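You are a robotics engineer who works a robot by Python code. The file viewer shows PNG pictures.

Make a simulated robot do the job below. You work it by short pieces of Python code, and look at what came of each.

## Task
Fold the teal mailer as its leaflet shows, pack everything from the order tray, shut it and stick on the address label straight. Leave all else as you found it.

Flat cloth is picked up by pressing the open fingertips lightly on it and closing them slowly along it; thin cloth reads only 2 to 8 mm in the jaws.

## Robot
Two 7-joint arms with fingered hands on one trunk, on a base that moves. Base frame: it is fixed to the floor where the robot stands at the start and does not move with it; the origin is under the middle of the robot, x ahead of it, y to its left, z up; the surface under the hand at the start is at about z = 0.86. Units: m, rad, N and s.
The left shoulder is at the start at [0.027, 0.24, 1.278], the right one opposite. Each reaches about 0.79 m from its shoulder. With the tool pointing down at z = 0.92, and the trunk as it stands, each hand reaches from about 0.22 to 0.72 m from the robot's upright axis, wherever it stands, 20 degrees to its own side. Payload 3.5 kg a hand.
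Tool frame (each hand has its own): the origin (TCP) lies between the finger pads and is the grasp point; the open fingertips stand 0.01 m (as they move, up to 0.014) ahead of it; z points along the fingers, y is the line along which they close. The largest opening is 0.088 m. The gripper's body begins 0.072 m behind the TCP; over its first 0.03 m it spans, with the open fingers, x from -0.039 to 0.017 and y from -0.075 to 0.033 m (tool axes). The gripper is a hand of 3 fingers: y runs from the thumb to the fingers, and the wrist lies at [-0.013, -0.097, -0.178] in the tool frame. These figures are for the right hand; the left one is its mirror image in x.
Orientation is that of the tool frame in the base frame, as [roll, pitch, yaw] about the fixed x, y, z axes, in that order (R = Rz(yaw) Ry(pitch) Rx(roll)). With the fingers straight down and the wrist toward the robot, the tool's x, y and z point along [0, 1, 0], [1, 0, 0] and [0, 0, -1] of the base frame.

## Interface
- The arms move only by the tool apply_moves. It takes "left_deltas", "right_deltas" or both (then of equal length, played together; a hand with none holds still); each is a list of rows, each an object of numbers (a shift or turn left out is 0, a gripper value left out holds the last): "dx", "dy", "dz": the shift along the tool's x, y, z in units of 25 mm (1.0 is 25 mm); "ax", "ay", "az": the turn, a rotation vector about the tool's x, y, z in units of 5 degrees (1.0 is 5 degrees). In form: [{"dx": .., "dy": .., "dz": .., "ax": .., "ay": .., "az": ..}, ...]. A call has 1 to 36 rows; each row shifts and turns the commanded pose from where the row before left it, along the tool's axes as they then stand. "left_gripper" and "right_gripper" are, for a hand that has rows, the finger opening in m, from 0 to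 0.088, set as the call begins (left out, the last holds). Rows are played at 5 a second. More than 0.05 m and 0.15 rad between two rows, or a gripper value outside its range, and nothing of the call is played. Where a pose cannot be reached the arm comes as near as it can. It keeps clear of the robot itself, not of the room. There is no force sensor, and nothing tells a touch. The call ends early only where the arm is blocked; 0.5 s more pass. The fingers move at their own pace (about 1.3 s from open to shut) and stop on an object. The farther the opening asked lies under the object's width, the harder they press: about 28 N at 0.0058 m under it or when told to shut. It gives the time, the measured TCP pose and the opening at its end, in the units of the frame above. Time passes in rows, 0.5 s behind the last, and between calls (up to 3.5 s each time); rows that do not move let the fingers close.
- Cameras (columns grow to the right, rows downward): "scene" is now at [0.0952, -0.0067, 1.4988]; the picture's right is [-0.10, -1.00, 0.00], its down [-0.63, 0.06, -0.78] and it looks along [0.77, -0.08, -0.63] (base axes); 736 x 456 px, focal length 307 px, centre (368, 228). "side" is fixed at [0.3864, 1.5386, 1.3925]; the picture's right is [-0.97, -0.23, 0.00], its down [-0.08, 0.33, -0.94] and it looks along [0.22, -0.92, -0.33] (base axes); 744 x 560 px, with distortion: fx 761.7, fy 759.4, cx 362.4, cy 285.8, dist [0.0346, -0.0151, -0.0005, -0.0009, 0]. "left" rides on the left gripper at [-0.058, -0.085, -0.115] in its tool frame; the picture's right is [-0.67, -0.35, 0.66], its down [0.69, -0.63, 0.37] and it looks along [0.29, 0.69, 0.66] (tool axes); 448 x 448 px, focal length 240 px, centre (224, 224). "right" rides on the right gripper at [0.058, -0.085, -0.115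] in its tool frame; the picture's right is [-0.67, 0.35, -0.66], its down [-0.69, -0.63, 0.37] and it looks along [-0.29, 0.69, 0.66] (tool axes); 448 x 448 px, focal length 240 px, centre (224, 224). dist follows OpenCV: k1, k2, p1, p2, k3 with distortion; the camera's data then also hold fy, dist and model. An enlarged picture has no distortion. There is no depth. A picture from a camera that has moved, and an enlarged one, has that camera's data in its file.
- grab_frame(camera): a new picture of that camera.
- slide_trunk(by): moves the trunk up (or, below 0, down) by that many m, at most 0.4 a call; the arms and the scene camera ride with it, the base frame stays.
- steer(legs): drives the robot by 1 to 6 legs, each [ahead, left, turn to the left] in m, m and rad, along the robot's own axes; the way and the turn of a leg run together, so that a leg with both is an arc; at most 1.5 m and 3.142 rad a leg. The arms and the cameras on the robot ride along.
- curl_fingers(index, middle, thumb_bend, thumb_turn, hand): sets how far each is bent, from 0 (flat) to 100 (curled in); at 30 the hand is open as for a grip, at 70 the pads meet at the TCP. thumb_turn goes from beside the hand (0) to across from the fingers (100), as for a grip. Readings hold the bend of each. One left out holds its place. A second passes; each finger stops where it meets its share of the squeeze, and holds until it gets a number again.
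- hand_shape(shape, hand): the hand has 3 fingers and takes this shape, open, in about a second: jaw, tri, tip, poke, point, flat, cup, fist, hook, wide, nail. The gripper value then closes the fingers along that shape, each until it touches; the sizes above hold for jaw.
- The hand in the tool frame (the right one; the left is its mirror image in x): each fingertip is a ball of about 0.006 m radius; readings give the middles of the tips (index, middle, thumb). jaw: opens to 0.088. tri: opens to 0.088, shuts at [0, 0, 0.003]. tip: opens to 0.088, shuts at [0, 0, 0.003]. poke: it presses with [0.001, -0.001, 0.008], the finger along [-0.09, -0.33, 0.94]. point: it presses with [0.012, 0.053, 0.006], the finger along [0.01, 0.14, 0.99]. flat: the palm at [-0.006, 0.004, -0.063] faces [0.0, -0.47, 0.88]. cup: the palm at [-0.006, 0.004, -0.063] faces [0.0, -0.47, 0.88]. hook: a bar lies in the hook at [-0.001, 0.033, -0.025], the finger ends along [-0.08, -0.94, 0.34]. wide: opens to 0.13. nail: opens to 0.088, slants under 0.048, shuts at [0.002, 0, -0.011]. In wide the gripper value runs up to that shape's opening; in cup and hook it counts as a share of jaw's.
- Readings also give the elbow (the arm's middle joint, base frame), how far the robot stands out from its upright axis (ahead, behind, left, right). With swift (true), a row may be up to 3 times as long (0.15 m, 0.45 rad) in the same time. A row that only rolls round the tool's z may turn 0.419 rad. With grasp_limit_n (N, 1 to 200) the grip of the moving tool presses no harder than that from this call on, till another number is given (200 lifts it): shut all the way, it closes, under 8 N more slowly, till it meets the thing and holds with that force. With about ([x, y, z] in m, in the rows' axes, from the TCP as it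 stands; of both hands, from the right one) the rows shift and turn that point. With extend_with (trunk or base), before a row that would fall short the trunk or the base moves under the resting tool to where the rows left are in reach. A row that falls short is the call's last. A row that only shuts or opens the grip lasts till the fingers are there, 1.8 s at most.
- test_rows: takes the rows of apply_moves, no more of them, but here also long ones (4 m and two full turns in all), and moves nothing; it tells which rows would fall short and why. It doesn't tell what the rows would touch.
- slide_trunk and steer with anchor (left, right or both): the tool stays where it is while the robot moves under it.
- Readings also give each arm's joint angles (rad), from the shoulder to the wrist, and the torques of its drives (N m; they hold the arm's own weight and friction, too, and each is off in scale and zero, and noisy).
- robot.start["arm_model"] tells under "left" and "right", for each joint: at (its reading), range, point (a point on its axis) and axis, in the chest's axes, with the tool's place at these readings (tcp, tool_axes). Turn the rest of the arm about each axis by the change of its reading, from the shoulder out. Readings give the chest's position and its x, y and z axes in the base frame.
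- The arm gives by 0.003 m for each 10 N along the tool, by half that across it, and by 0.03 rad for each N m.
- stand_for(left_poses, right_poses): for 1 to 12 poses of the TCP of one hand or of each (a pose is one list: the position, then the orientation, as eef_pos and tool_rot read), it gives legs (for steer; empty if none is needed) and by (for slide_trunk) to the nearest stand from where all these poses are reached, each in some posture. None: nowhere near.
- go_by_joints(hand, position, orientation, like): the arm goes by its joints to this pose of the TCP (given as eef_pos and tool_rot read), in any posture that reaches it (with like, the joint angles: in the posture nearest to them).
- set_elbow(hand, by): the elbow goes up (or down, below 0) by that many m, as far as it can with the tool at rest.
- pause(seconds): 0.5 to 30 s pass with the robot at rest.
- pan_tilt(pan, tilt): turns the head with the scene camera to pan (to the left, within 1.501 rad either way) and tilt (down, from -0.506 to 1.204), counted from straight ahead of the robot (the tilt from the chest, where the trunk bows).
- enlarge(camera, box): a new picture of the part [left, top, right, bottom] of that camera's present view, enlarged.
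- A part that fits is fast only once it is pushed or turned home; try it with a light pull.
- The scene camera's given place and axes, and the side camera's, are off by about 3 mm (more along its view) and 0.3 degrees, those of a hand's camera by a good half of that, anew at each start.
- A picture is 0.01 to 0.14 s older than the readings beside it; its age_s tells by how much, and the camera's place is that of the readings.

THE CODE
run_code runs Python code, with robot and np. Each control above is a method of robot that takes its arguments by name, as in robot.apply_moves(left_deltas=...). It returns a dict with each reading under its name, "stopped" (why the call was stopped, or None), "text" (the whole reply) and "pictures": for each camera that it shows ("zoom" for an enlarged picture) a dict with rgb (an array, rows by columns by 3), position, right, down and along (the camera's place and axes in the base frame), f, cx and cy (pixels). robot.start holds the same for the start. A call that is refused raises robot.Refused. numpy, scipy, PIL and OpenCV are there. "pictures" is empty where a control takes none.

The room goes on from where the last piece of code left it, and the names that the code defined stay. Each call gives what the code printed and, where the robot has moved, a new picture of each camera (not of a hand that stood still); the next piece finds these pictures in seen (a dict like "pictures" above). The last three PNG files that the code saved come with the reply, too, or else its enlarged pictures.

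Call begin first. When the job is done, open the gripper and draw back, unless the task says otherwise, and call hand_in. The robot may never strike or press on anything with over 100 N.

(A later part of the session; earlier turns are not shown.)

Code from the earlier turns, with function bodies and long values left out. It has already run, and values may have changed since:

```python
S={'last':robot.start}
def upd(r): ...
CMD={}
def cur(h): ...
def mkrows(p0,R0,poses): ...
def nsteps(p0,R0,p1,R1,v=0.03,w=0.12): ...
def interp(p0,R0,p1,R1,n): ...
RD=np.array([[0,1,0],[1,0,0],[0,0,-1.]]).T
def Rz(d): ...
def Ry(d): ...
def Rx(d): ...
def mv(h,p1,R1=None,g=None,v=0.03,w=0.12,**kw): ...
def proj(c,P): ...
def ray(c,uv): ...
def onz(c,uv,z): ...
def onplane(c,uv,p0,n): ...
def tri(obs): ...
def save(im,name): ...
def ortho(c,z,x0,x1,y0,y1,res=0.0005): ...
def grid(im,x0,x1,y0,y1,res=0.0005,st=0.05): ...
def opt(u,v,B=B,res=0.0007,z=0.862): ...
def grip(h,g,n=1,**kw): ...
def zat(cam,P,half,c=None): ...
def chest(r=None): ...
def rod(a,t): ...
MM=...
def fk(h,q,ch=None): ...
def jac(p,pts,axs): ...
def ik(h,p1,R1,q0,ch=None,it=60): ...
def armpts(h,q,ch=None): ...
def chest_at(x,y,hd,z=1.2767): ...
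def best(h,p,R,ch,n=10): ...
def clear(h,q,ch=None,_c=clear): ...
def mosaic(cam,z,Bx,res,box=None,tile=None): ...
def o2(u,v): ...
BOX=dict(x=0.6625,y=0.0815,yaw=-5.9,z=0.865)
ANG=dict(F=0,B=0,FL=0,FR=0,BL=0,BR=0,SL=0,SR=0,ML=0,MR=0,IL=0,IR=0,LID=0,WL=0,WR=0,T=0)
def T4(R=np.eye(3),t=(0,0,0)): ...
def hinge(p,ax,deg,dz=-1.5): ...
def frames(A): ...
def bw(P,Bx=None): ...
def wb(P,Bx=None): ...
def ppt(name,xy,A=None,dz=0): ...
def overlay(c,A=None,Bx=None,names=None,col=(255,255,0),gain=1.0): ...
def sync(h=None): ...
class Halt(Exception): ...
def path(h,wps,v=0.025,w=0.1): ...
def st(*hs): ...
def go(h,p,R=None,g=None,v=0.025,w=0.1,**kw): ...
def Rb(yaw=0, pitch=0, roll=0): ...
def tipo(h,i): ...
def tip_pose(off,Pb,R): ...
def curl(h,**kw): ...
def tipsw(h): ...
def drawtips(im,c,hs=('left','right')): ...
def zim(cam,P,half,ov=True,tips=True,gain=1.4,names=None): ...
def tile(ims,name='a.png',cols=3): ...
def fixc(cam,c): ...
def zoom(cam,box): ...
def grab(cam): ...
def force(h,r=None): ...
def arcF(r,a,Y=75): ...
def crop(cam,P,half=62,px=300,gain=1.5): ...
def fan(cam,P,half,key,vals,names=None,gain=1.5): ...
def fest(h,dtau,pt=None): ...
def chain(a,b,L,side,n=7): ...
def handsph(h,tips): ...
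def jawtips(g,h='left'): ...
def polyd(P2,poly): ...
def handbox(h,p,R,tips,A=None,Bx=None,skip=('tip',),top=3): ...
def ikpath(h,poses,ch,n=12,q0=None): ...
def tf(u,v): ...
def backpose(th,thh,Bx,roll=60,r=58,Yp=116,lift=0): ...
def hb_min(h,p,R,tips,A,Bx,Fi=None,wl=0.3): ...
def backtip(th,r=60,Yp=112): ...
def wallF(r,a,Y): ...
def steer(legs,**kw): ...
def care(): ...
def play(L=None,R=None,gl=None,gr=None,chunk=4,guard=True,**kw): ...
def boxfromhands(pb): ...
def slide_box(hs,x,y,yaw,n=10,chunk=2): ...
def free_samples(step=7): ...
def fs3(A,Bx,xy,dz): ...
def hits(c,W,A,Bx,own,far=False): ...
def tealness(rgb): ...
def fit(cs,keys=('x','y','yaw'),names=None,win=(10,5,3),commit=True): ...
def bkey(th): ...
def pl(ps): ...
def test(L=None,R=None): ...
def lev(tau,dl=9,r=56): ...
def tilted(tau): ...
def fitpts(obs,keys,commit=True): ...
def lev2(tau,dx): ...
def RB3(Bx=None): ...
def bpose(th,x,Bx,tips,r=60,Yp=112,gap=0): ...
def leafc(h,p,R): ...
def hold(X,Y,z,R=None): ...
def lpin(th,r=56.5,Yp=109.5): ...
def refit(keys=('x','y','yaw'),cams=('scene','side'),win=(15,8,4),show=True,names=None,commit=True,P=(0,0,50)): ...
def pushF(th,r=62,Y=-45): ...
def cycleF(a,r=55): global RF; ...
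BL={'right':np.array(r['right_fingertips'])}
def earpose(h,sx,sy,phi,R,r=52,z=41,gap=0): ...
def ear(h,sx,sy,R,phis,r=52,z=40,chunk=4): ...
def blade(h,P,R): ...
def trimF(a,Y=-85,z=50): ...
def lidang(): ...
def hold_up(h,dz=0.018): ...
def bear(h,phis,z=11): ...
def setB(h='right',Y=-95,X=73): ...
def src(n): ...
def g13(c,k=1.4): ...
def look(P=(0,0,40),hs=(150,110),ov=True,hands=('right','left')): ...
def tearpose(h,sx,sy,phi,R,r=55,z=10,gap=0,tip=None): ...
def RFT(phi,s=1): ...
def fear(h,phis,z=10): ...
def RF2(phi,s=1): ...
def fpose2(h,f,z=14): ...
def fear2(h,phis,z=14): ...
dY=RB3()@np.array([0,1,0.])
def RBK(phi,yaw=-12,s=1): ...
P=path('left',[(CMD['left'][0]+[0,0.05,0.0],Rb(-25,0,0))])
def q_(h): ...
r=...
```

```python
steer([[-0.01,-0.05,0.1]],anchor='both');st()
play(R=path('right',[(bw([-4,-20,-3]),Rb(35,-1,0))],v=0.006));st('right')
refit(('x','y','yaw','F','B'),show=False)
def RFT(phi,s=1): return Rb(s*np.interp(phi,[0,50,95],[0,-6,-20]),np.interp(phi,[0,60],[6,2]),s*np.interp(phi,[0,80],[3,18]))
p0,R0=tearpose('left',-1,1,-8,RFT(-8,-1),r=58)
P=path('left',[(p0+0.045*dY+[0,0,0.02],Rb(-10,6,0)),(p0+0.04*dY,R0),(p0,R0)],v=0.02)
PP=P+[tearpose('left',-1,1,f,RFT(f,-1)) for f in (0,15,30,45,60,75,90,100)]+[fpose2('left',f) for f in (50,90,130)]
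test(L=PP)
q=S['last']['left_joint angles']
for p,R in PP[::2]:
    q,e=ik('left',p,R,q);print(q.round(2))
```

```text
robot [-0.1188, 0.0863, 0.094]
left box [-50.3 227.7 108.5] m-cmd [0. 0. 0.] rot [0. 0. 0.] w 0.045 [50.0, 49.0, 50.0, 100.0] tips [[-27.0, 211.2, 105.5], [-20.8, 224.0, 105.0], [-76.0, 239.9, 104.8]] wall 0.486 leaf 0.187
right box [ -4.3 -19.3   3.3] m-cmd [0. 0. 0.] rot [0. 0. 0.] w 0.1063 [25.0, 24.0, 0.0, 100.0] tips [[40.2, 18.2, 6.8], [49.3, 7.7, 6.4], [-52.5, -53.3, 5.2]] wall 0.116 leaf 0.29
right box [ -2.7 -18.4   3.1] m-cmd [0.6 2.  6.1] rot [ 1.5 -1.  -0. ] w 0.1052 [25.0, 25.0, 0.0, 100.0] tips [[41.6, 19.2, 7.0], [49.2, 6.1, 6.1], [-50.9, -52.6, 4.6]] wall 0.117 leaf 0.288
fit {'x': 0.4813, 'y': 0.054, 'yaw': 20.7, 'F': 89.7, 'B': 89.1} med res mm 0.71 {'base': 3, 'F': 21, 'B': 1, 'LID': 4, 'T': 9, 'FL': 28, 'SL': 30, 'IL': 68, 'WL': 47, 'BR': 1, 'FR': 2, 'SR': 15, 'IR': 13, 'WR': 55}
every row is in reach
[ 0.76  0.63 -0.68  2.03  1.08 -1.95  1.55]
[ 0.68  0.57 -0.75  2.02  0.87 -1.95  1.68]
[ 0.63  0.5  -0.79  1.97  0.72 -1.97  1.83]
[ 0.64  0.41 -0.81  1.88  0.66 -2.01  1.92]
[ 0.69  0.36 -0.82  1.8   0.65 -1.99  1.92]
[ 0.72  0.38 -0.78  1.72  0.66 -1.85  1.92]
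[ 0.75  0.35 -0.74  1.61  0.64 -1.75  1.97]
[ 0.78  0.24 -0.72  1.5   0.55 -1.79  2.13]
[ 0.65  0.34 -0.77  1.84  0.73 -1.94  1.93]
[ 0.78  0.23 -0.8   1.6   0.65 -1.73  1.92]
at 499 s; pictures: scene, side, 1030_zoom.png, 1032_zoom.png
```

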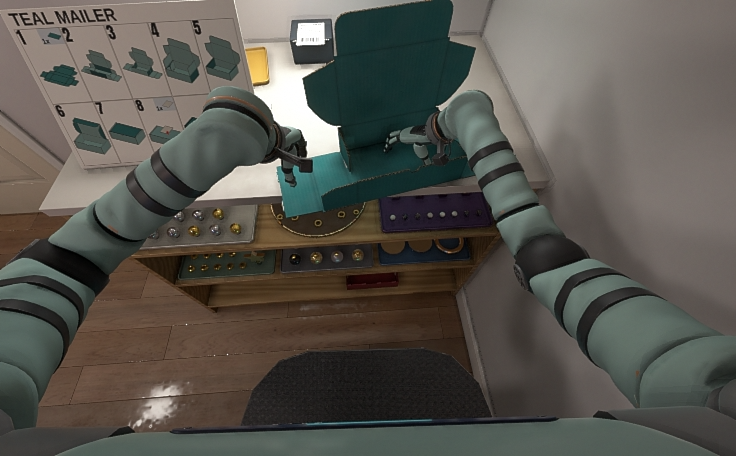

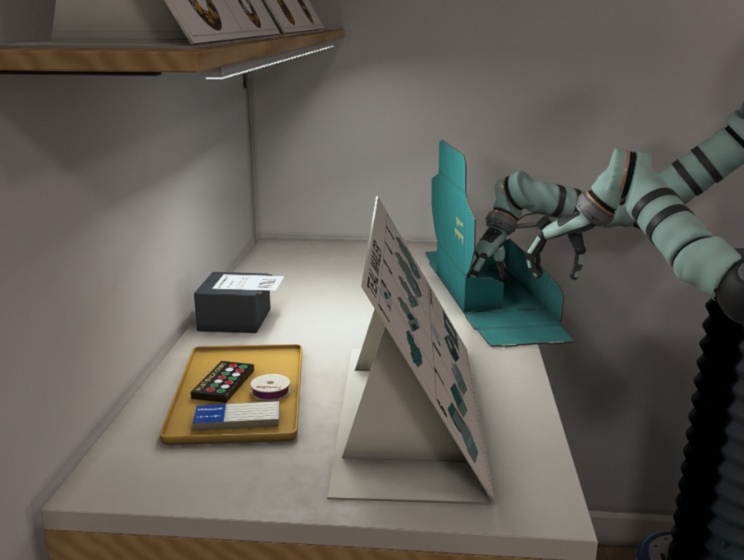

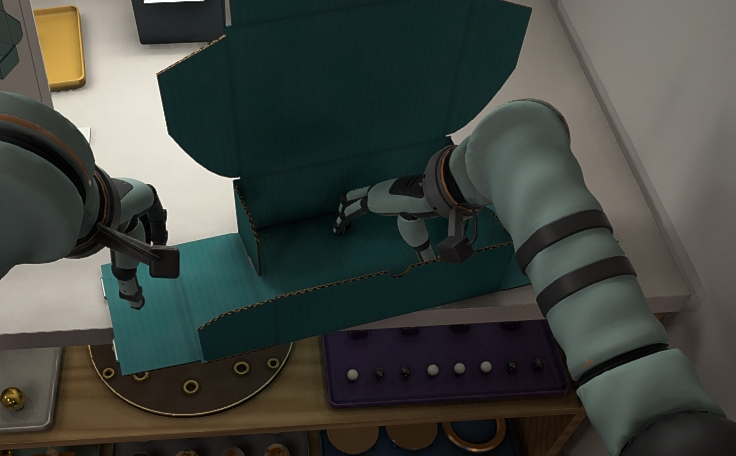

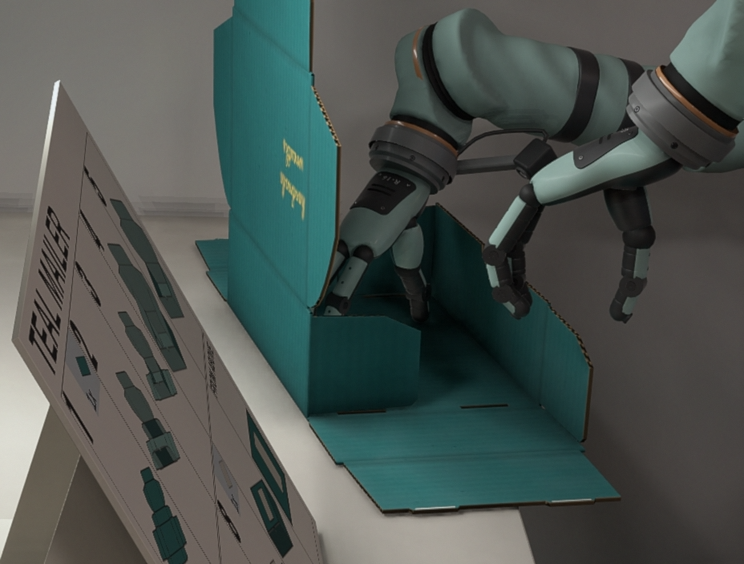

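```python
play(L=P);st('left');print(q_('left'))
fear('left',(0,8,16,24,30));ANG['FL']=30;st('left')
refit(('x','y','yaw','F'),show=False)
i1=zim('side',bw([-40,120,40]),80)
fear('left',(38,46,54,62,68));ANG['FL']=68;st('left');print(q_('left'))
refit(('x','y','yaw','F'),show=False)
tile([i1,zim('side',bw([-40,120,40]),80),overlay(grab('left'),gain=1.5),overlay(grab('right'),gain=1.5)],cols=2)
```

```text
left box [-66.6 177.7  16.2] m-cmd [ 0.3  1.3 -0.6] rot [-0.1  0.4 -0.4] w 0.045 [50.0, 49.0, 50.0, 100.0] tips [[-38.4, 172.1, 16.3], [-37.9, 186.3, 15.2], [-94.5, 177.8, 9.6]] wall 0.4 leaf 0.182
(array([ 0.66,  0.35, -0.82,  1.84,  0.66, -2.03,  1.93]), [0.0823, 0.4054, 0.9733])
left box [-30.  176.   15.7] m-cmd [-0.3  1.3 -0.1] rot [ 0.2  0.3 -0.2] w 0.0461 [50.0, 49.0, 49.0, 100.0] tips [[-1.6, 172.1, 15.4], [-1.9, 186.0, 12.9], [-60.4, 174.2, 10.8]] wall 0.413 leaf 0.151
fit {'x': 0.4812, 'y': 0.0541, 'yaw': 20.6, 'F': 92.2} med res mm 0.55 {'base': 3, 'F': 26, 'B': 1, 'LID': 4, 'T': 9, 'FL': 1, 'SL': 30, 'IL': 50, 'WL': 47, 'BR': 1, 'FR': 2, 'SR': 15, 'IR': 13, 'WR': 55}
left box [ -4.5 155.3  13.8] m-cmd [-0.1  1.4 -0.9] rot [ 0.3 -0.  -0.2] w 0.0454 [50.0, 49.0, 52.0, 100.0] tips [[24.2, 155.2, 13.5], [22.0, 168.5, 9.2], [-32.9, 148.7, 9.9]] wall 0.404 leaf 0.143
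(array([ 0.74,  0.32, -0.72,  1.61,  0.61, -1.77,  2.  ]), [0.1056, 0.3955, 0.9883])
fit {'x': 0.4812, 'y': 0.0543, 'yaw': 20.6, 'F': 92.2} med res mm 0.46 {'base': 2, 'F': 21, 'LID': 4, 'T': 9, 'SL': 31, 'IL': 46, 'WL': 47, 'BR': 1, 'FR': 2, 'SR': 15, 'IR': 13, 'WR': 55}
at 507 s; pictures: scene, left, side, a.png
```

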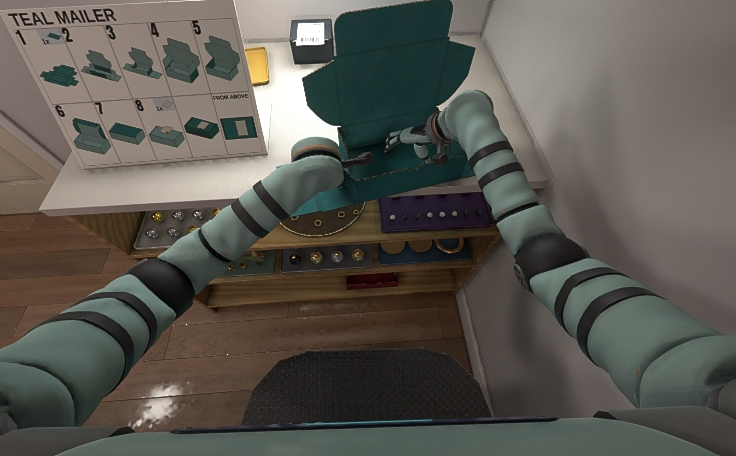

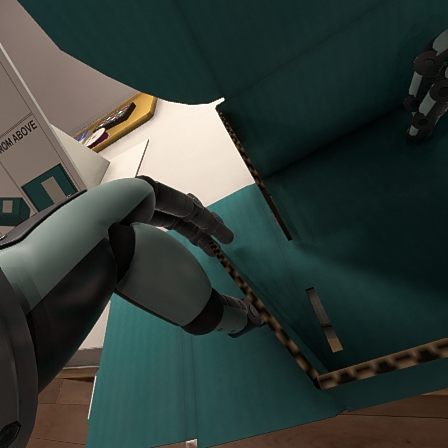

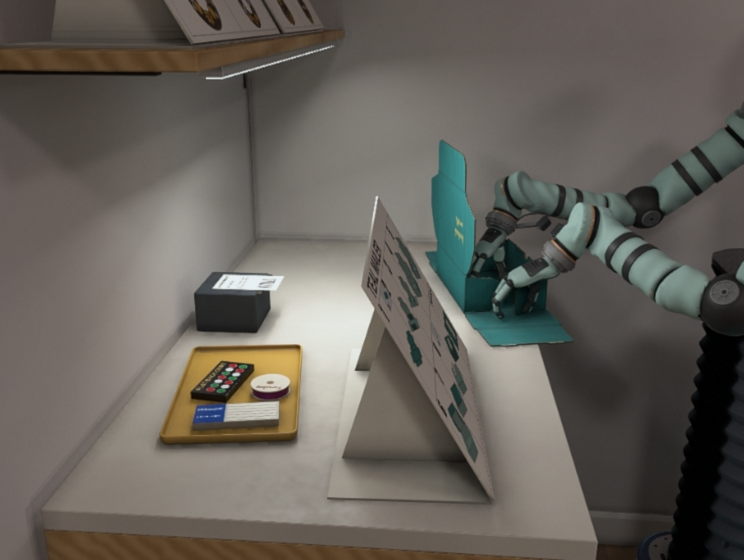

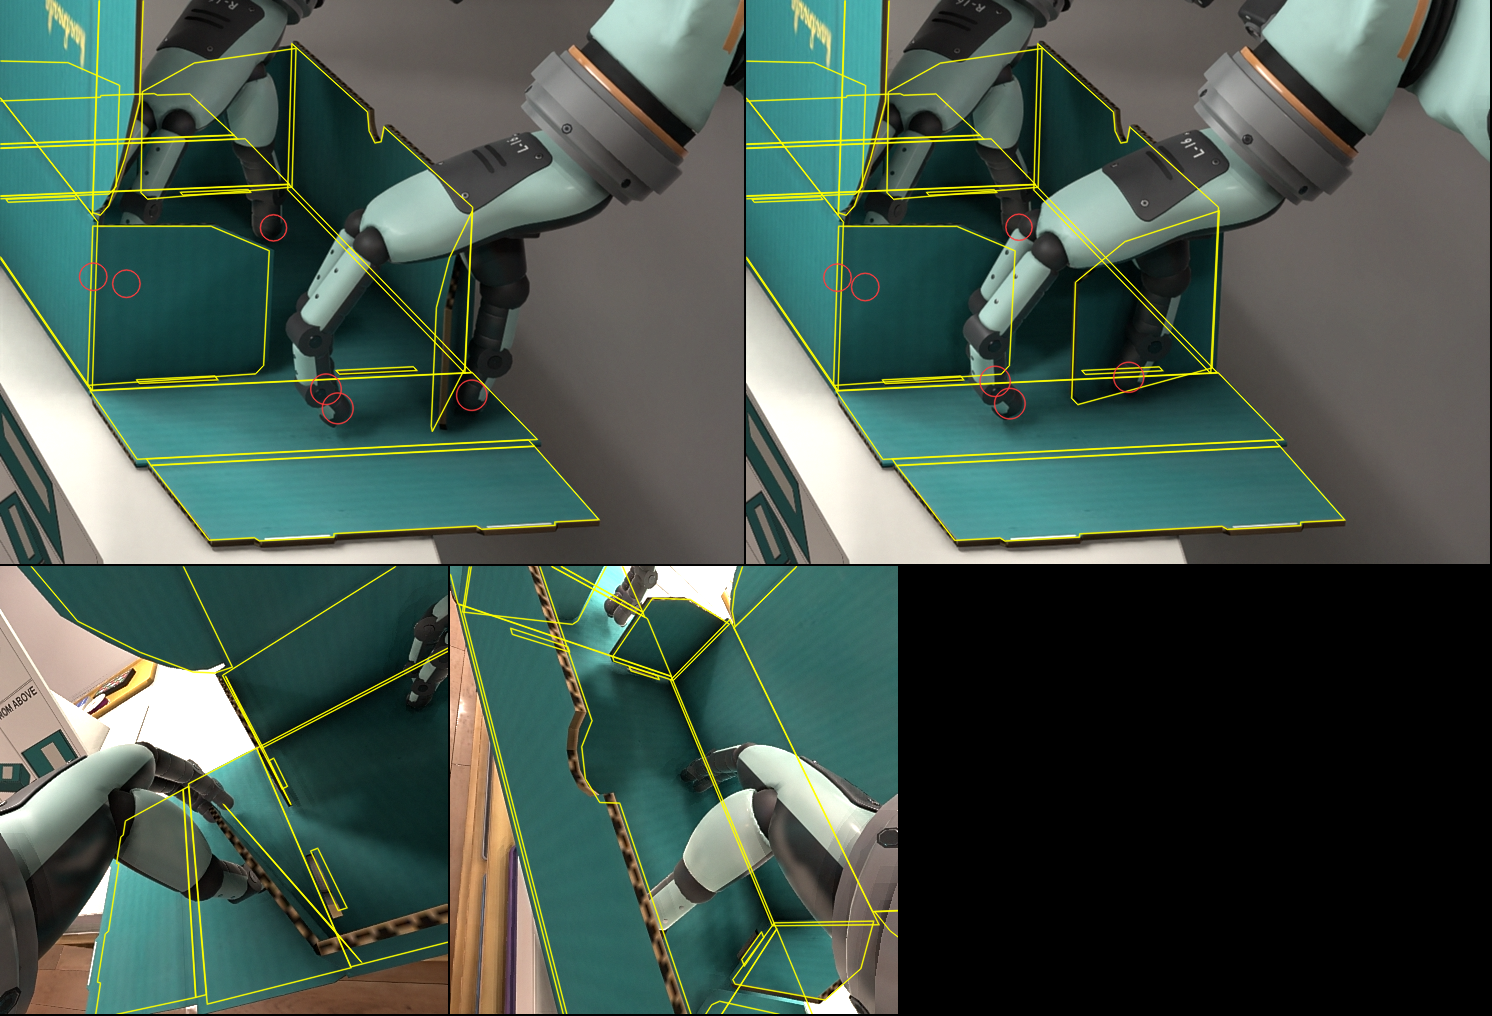

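```python
fear('left',(76,84,92,99),z=11);st('left')
fear('left',(85,70,55,42),z=14);ANG['FL']=61
play(L=path('left',[(bw([-45,185,22]),RF2(60,-1))],v=0.015),gl=0.07)
upd(robot.pause(seconds=0.5));BL['left']=np.array(S['last']['left_fingertips']);print(BL['left'])
i1=fan('side',[-40,120,40],70,'FL',(52,62,72))
play(L=path('left',[(bw([-70,172,19]),None),fpose2('left',56)],v=0.015),chunk=2);print(q_('left'))
fear2('left',(68,78,88,98,106,113),z=16);fear2('left',(120,),z=21);ANG['FL']=120;st('left')
refit(('x','y','yaw','F'),show=False)
tile([i1,zim('side',bw([-40,120,40]),80),overlay(grab('left'),gain=1.5),overlay(grab('right'),gain=1.5)],cols=2)
```

```text
left box [  2.2 133.   15.5] m-cmd [-0.   3.4 -0.2] rot [-0.1  0.2 -0.2] w 0.045 [50.0, 49.0, 50.0, 100.0] tips [[30.6, 137.0, 15.2], [26.5, 149.7, 10.4], [-25.9, 122.6, 12.6]] wall 0.378 leaf 0.154
[[-0.0049  0.0406  0.0039]
 [ 0.0091  0.0409  0.0029]
 [ 0.     -0.0412  0.0017]]
(array([ 0.65,  0.34, -0.78,  1.87,  0.74, -1.99,  1.96]), [0.0789, 0.4038, 0.972])
left box [-65.3 103.2  24.7] m-cmd [ 0.6  0.2 -0.1] rot [-0.   0.1  0.3] w 0.0677 [38.0, 38.0, 40.0, 98.0] tips [[-24.7, 97.6, 22.2], [-24.4, 111.4, 19.3], [-106.5, 102.5, 23.2]] wall 0.358 leaf 0.223
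fit {'x': 0.4812, 'y': 0.0539, 'yaw': 20.7, 'F': 91.4} med res mm 0.54 {'base': 2, 'F': 20, 'B': 1, 'LID': 4, 'T': 9, 'SL': 26, 'IL': 55, 'WL': 47, 'BR': 1, 'FR': 2, 'SR': 15, 'IR': 13, 'WR': 54}
at 515 s; pictures: scene, left, side, a.png
```

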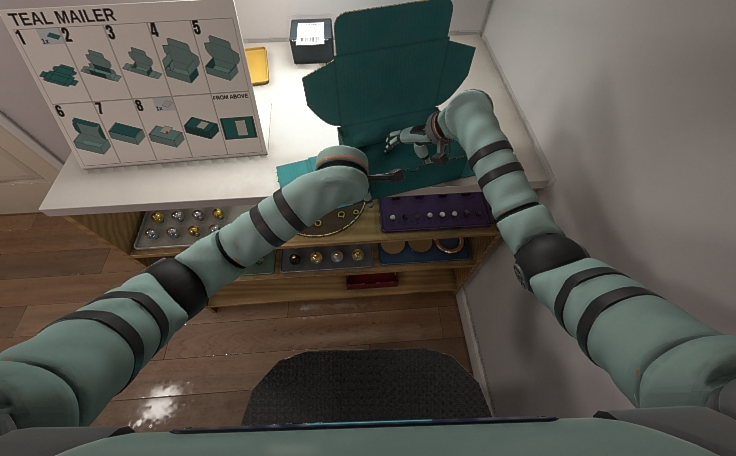

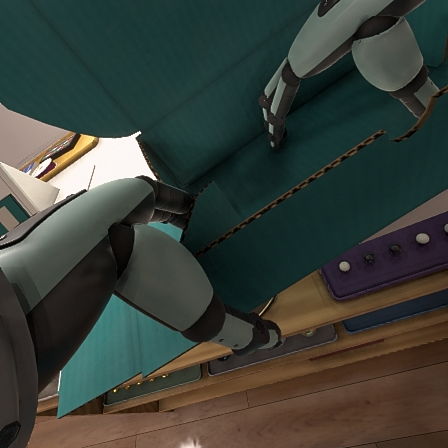

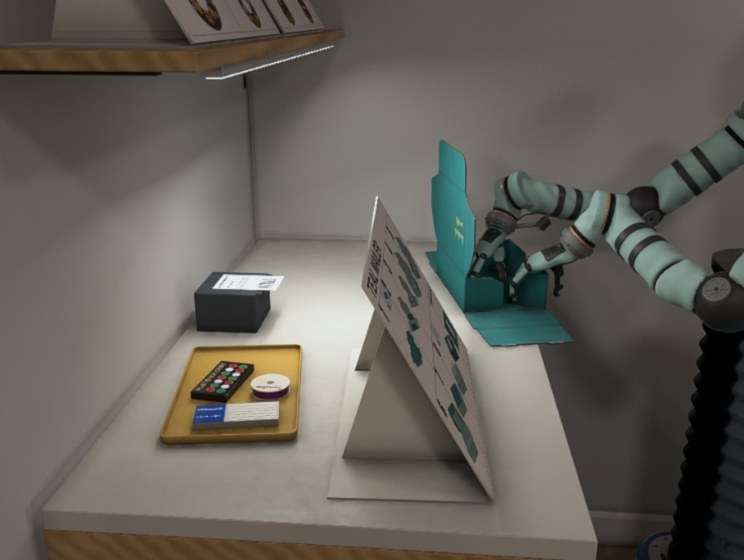

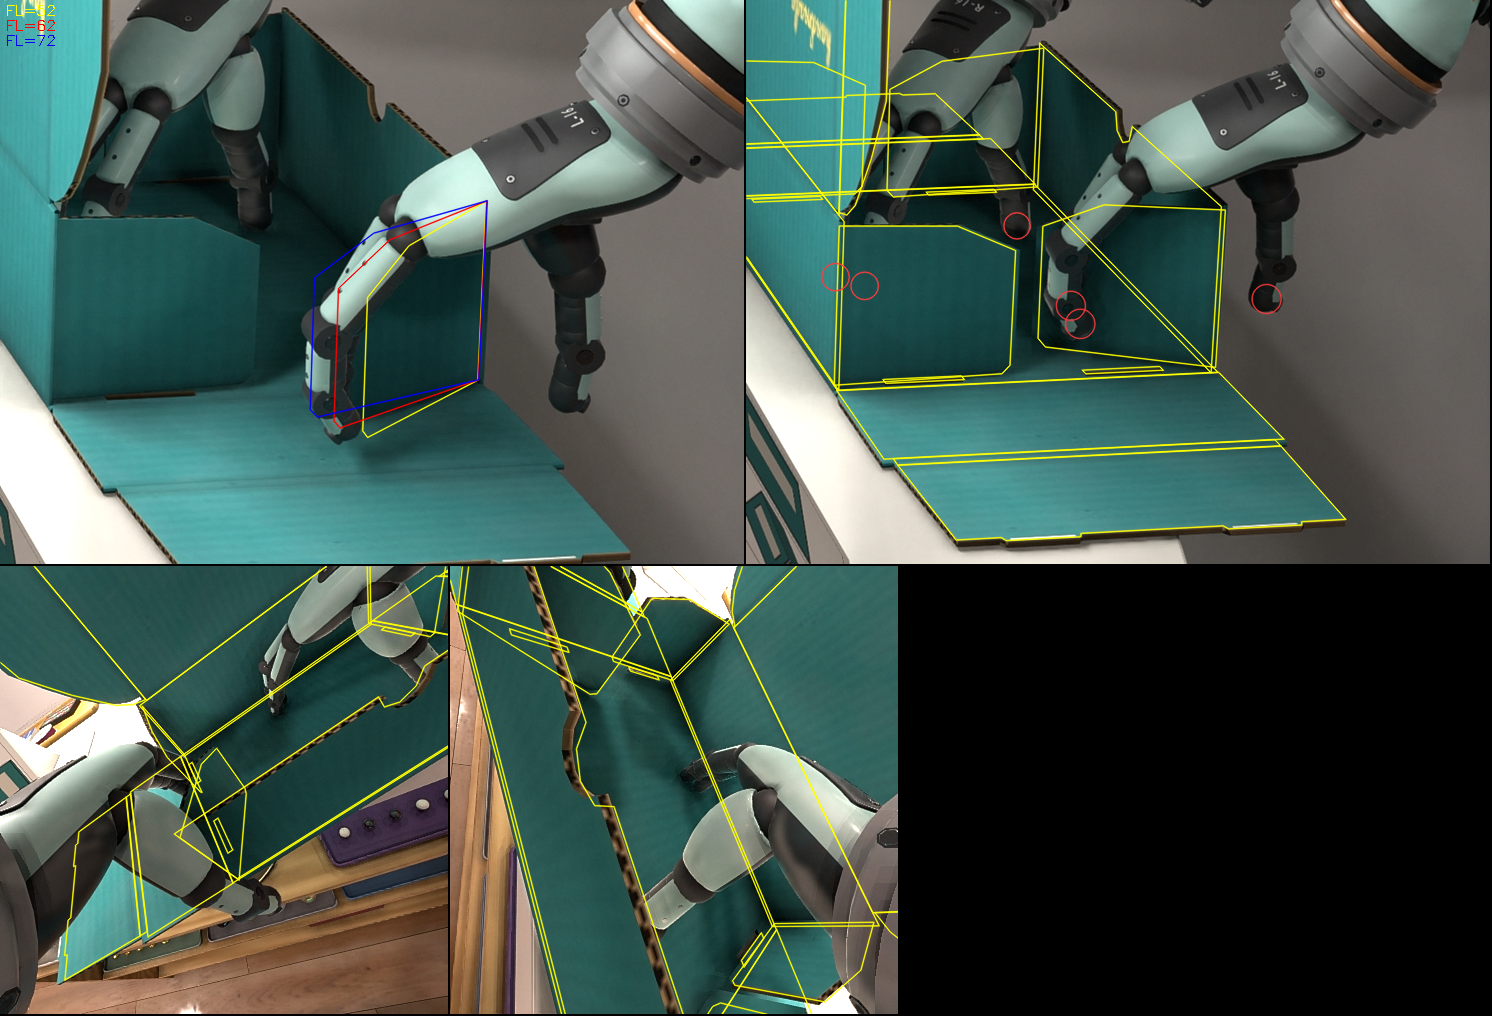

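```python
fear2('left',(126,131,134),z=23);st('left')
fear2('left',(122,108,94,80),z=22);ANG['FL']=90
refit(('x','y','yaw','F','B'),show=False)
c=zat('left',bw([-20,118,40]),120);i1=overlay(c,gain=1.7,names=['FL','BL','base'])
play(L=path('left',[(bw([-60,190,60]),Rb(-15,0,-5)),(bw([-30,260,100]),Rb(-35,0,0))]))
i2=fan('scene',[-20,110,40],55,'FL',(85,90,95),names=['FL'])
i3=fan('scene',[20,110,40],55,'BL',(85,90,95),names=['BL'])
tile([i2,i3,i1],cols=2)
```

```text
left box [-71.4  90.1  27.3] m-cmd [-0.2  0.8  0.5] rot [-0.   0.1  0.2] w 0.0676 [39.0, 38.0, 40.0, 98.0] tips [[-30.8, 84.4, 24.8], [-30.5, 98.2, 21.9], [-112.6, 89.5, 25.8]] wall 0.344 leaf 0.237
fit {'x': 0.4812, 'y': 0.0538, 'yaw': 20.7, 'F': 90.1, 'B': 89.1} med res mm 0.53 {'base': 3, 'F': 25, 'B': 1, 'LID': 4, 'T': 9, 'SL': 23, 'IL': 50, 'WL': 47, 'BR': 1, 'FR': 2, 'SR': 15, 'IR': 13, 'WR': 55}
at 520 s; pictures: scene, left, side, a.png
```

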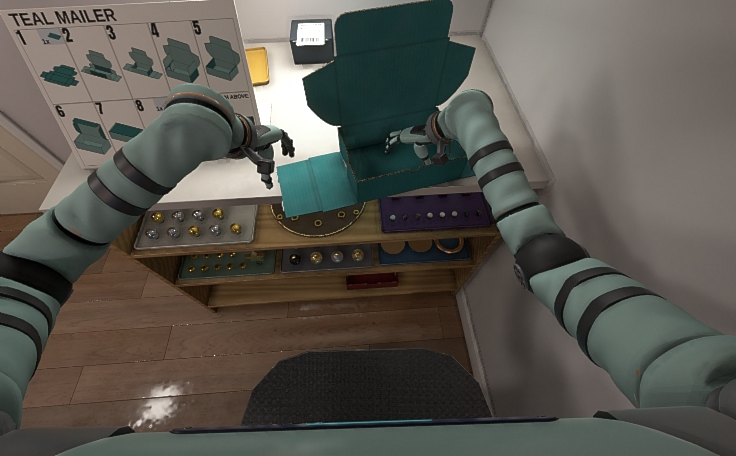

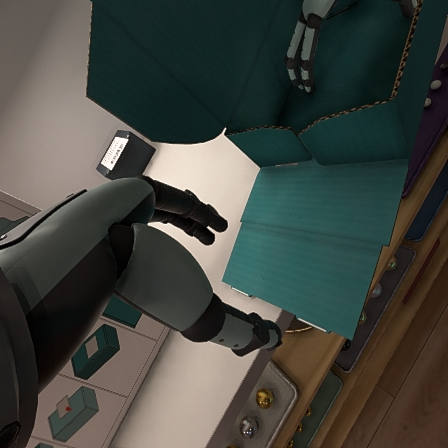

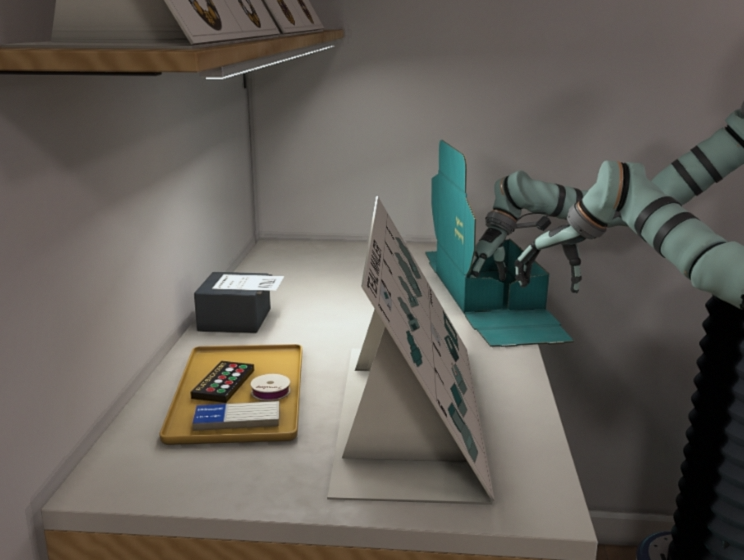

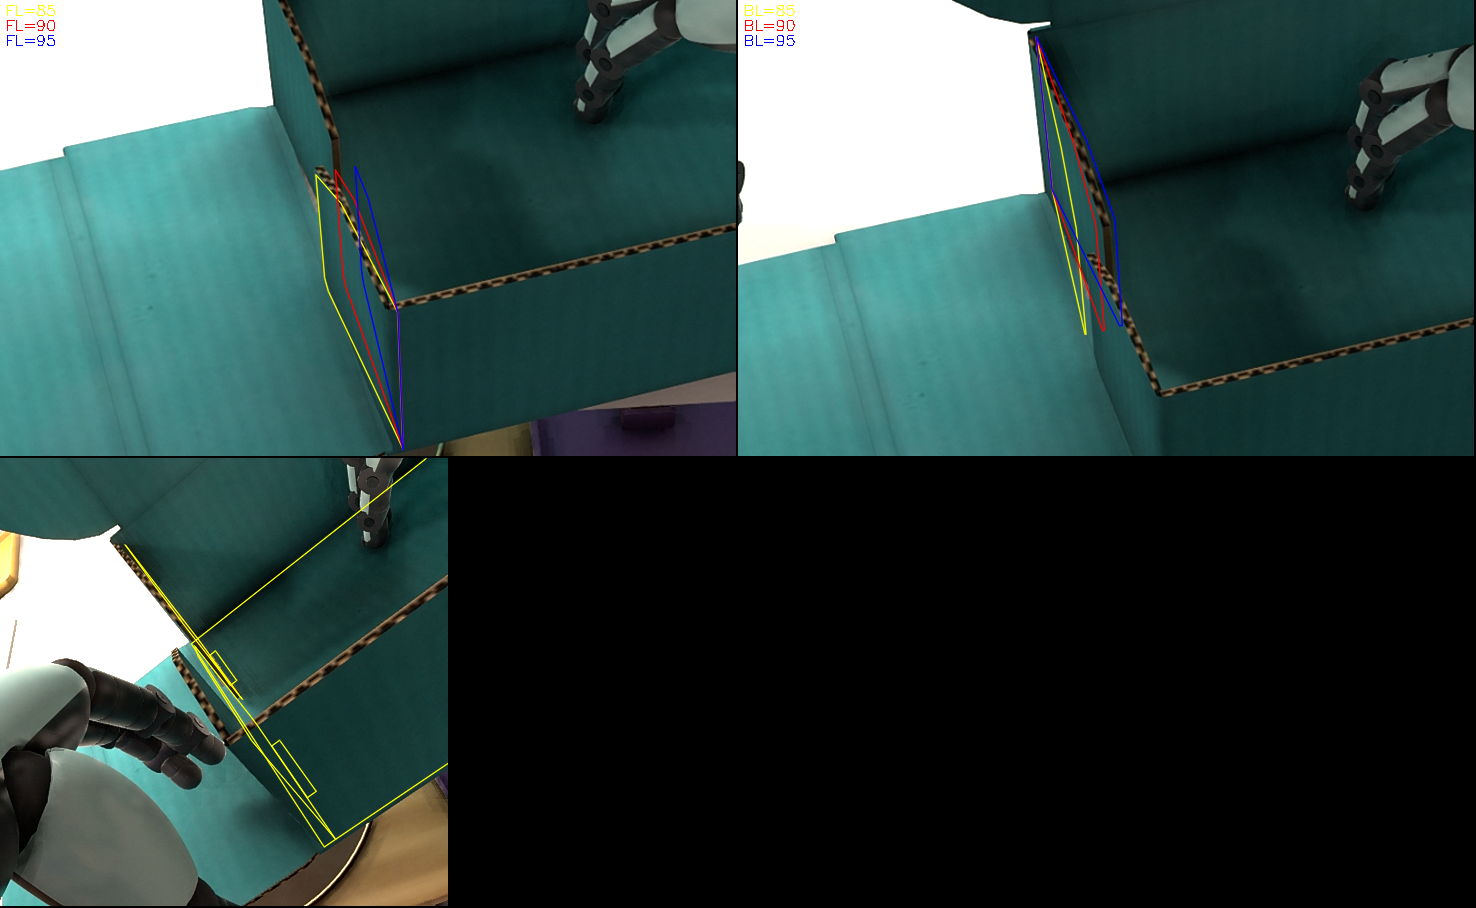

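```python
ANG.update(FL=88,BL=93)
# crease model: elastic part as a function of total bend (first loading)
CA=np.array([0,18,26,44,96,132,180]);CE=np.array([0,18,22.5,28,39,43,47])
def el(a): return np.interp(a,CA,CE)
def inv_el(e): return np.interp(e,CE,CA)
def chain2(Sa,Ma,Ia):
    d=lambda a:np.array([np.cos(np.radians(a)),np.sin(np.radians(a))])
    p0=np.array([123.7,0]);p1=p0+72.3*d(Sa);p2=p1+6.5*d(Sa+Ma);a=Sa+Ma+Ia
    return p0,p1,p2,d(a),d(a-90),d(Sa),d(Sa-90)
def curl_for(Sa,r):
    Ma=Ia=0
    for _ in range(20):
        F=el(Sa)*160/(r+6.5*np.cos(np.radians(Ia))+72.3*np.cos(np.radians(Ma+Ia)))
        Ia=inv_el(F*r/152);Ma=inv_el(F*(r+6.5*np.cos(np.radians(Ia)))/152)
    return Ma,Ia
for Sa in (10,30,50,70,90):
    Ma,Ia=curl_for(Sa,55);p0,p1,p2,d,n,_,_=chain2(Sa,Ma,Ia);print(Sa,round(Ma),round(Ia),(p2+55*d+9*n).round(),(p2+74*d).round())
def spose(h,tipk,sz,pitch,g,X=-5,dyaw=0):
    # tipk: 'T' thumb or 'F' fingers at (s,z); hand points inward
    sg=1 if h=='left' else -1
    R=Rb(-90*sg+dyaw,pitch,0);t=np.array(jawtips(g,h));off=t[2] if tipk=='T' else t[:2].mean(0)*[0,1,1]
    return bw([X,sg*sz[0],sz[1]])-R@off,R
B0=dict(BOX)
for psi,cx,cy in ((55,0.51,0.05),(65,0.51,0.05)):
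    BOX.update(yaw=psi,x=cx,y=cy)
    PL=[spose('left','T',(260,-12),55,0.07),spose('left','T',(215,95),30,0.07),spose('left','T',(110,130),5,0.07),spose('left','F',(190,110),45,0.07),spose('left','T',(133,40),40,0.07),spose('left','T',(133,30),0,0.01)]
    PR=[(bw([0,-35,0]),Rb(-5,0,0))]
    for rb in ((-0.12,0.09,5),(-0.17,0.12,12),(-0.2,0.12,20),(-0.15,0.16,10)):
        ch=chest_at(*rb,z=1.21)
        a=ikpath('left',PL,ch,n=4);b=ikpath('right',PR,ch,n=4)
        print(psi,rb,'\n  L',a,'\n  R',b)
BOX.update(B0)
```

```text
10 5 4 [256.  24.] [271.  39.]
30 12 11 [232.  79.] [236.  99.]
50 15 14 [192. 113.] [187. 134.]
70 18 16 [144. 130.] [131. 146.]
90 24 21 [ 88. 123.] [ 69. 130.]
55 (-0.12, 0.09, 5) 
  L (0.105, {'wall': 0.335, 'leaf': 0.232, 'shelf': 0.392, 'back': 0.534, 'tab': 0.075}, np.float64(0.48), array([ 0.06,  0.44, -0.57,  1.81, -0.92,  0.08,  1.26]), array([ 1.18,  0.49, -1.25,  1.41,  1.19, -1.02,  0.84])) 
  R (0.072, {'wall': 0.153, 'leaf': 0.3, 'shelf': 0.378, 'back': 0.452, 'tab': 0.042}, np.float64(0.43), array([ 1.1 ,  0.17, -0.12,  0.46,  1.09, -1.15, -0.46]), array([ 1.1 ,  0.17, -0.12,  0.46,  1.09, -1.15, -0.46]))
55 (-0.17, 0.12, 12) 
  L None 
  R None
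55 (-0.2, 0.12, 20) 
  L None 
  R None
55 (-0.15, 0.16, 10) 
  L (0.105, {'wall': 0.335, 'leaf': 0.232, 'shelf': 0.392, 'back': 0.534, 'tab': 0.075}, np.float64(0.37), array([ 0.76,  0.55, -1.4 ,  1.62, -1.1 , -0.73,  2.39]), array([ 1.12, -0.03, -0.81,  0.88,  1.01, -1.15,  0.47])) 
  R (0.072, {'wall': 0.179, 'leaf': 0.3, 'shelf': 0.378, 'back': 0.452, 'tab': 0.042}, np.float64(0.36), array([ 1.07,  0.35, -0.02,  0.39,  1.19, -1.2 , -0.62]), array([ 1.07,  0.35, -0.02,  0.39,  1.19, -1.2 , -0.62]))
65 (-0.12, 0.09, 5) 
  L (np.float64(0.025), {'wall': 0.33, 'leaf': 0.269, 'shelf': 0.408, 'back': 0.537, 'tab': 0.075}, np.float64(0.08), array([-0.11,  0.17, -0.54,  1.88, -0.04, -0.07,  0.16]), array([ 0.61, -0.33, -0.11,  1.42,  0.4 , -1.63,  0.33])) 
  R None
65 (-0.17, 0.12, 12) 
  L (np.float64(0.012), {'wall': 0.33, 'leaf': 0.269, 'shelf': 0.408, 'back': 0.537, 'tab': 0.075}, np.float64(0.03), array([ 0.18,  0.1 , -0.68,  1.61, -0.89, -0.11,  1.11]), array([ 0.99, -0.37, -0.08,  0.83,  0.36, -1.29,  0.29])) 
  R None
65 (-0.2, 0.12, 20) 
  L None 
  R None
65 (-0.15, 0.16, 10) 
  L None 
  R None
at 520 s; pictures: none, as the robot has not moved
```

```python
play(L=path('left',[(np.array([0.30,0.36,0.98]),Rz(-25)@RD)]))
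play(R=path('right',[(bw([-4,-20,15]),None)],v=0.008));play(R=path('right',[(bw([-10,-25,105]),None)]))
upd(robot.hand_shape(shape='jaw',hand='right'))
play(R=path('right',[(bw([-81,-35,105]),Rb(0,0,0))]),gr=0.035)
refit(('x','y','yaw','F','B'),show=False)
play(R=path('right',[(bw([-81,-36,48]),Rb(0,0,0))],v=0.015));st('right')
look((-60,-30,40),hs=(90,90),hands=('right',))
```

```text
fit {'x': 0.4812, 'y': 0.0538, 'yaw': 20.7, 'F': 90.1, 'B': 89.1} med res mm 0.53 {'base': 3, 'F': 33, 'B': 1, 'LID': 4, 'T': 9, 'SL': 42, 'IL': 75, 'WL': 47, 'BR': 1, 'FR': 12, 'SR': 20, 'IR': 13, 'WR': 54}
right box [-79.7 -36.5  47.6] m-cmd [ 1.4 -0.  -0.4] rot [0.3 0.3 0.2] w 0.0336 [54.0, 54.0, 54.0, 100.0] tips [[-56.8, -31.4, 43.6], [-56.0, -45.5, 43.8], [-104.3, -37.4, 45.2]] wall 0.09 leaf 0.358
at 529 s; pictures: scene, right, left, side, a.png
```

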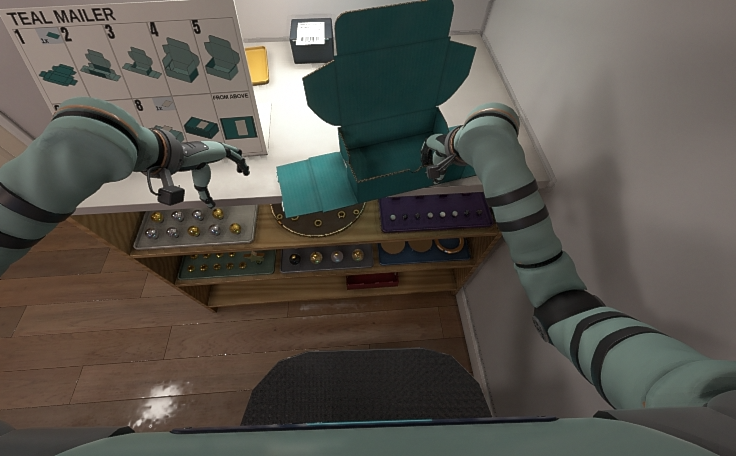

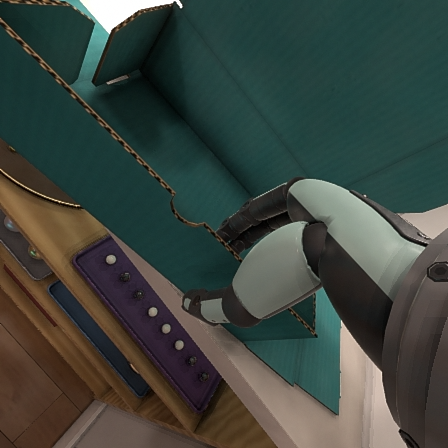

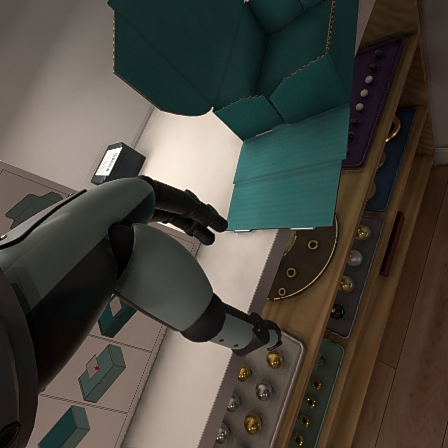

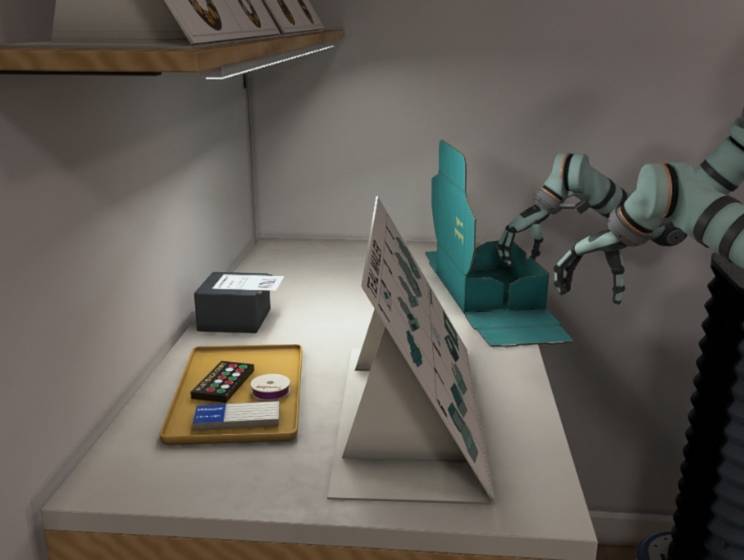

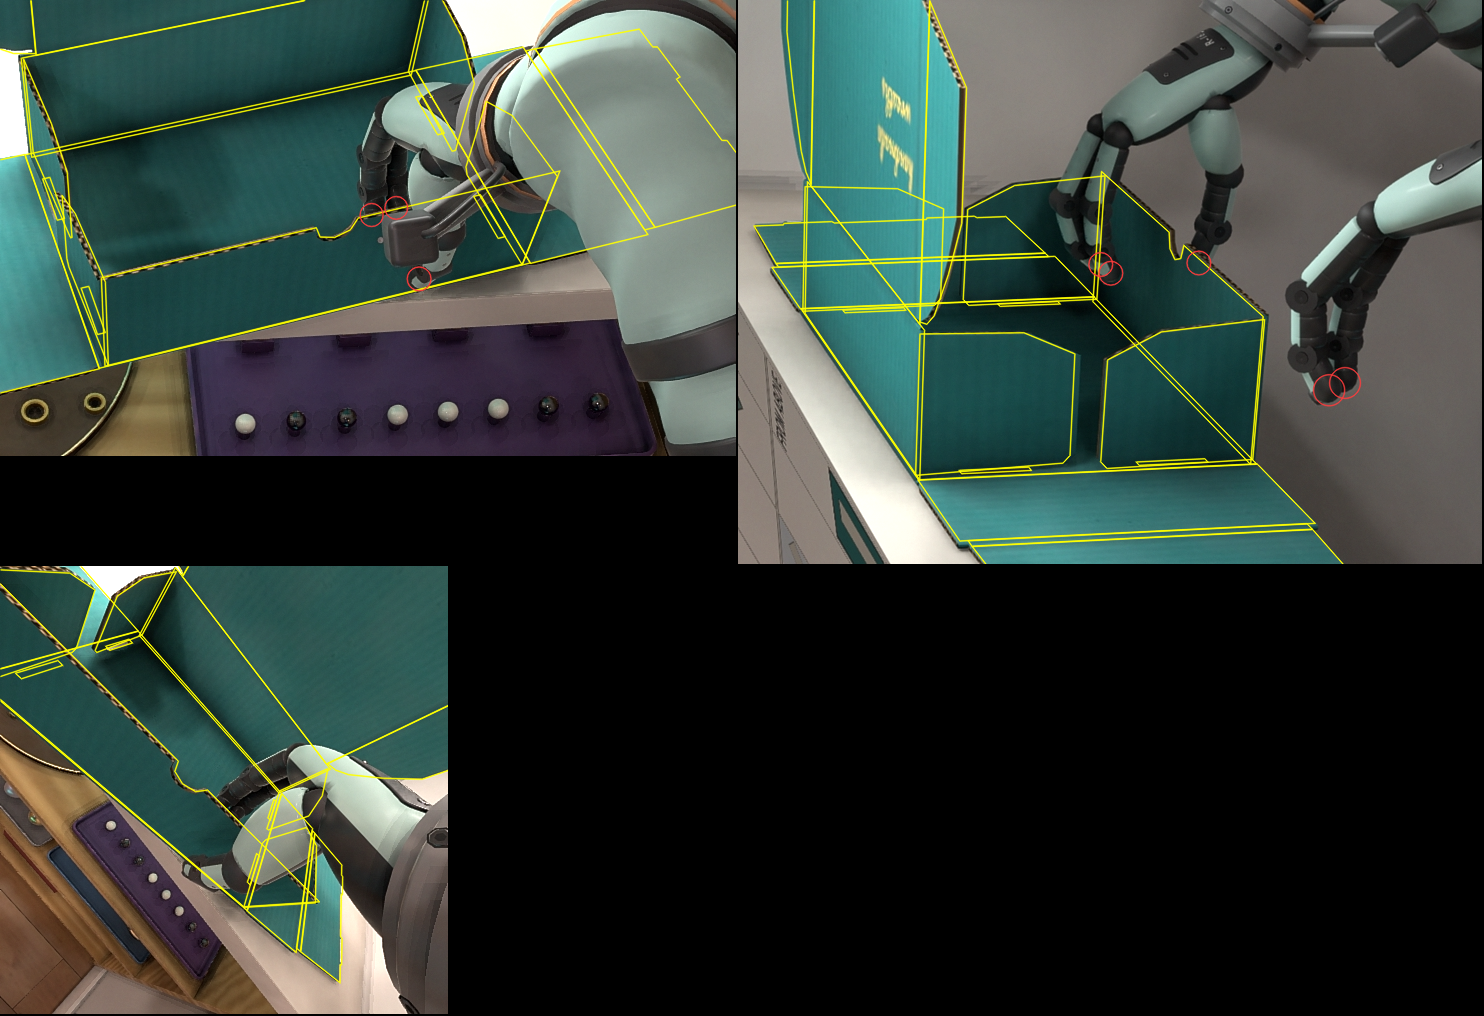

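```python
play(R=path('right',[(bw([-82,-36,34]),Rb(0,0,0))],v=0.015))
play(R=[CMD['right']]*5,gr=0.0,chunk=5,grasp_limit_n=20);st('right')
slide_box(['right'],0.498,0.05,55,n=12,chunk=3);st('right')
refit(('x','y','yaw','F','B'),win=(25,15,8,4))
```

```text
right box [-81.1 -38.4  33.4] m-cmd [ 1.7 -2.  -0.6] rot [0.3 0.3 0.2] w 0.0002 [71.0, 71.0, 70.0, 100.0] tips [[-77.1, -31.4, 30.8], [-78.2, -46.2, 30.0], [-87.4, -37.6, 31.5]] wall 0.088 leaf 0.358
right box [-80.6 -36.6  33.3] m-cmd [ 1.3  0.8 -0.7] rot [0.1 0.1 0.1] w 0.0002 [70.0, 71.0, 70.0, 100.0] tips [[-75.0, -31.8, 29.5], [-78.0, -44.4, 31.6], [-86.8, -34.9, 31.8]] wall 0.055 leaf 0.364
fit {'x': 0.5173, 'y': 0.0409, 'yaw': 39.4, 'F': 91.8, 'B': 89.9} med res mm 0.51 {'base': 3, 'F': 21, 'LID': 5, 'T': 12, 'SL': 40, 'IL': 77, 'WL': 45, 'BR': 8, 'SR': 10, 'IR': 14, 'WR': 48}
at 536 s; pictures: scene, right, side, a.png
```

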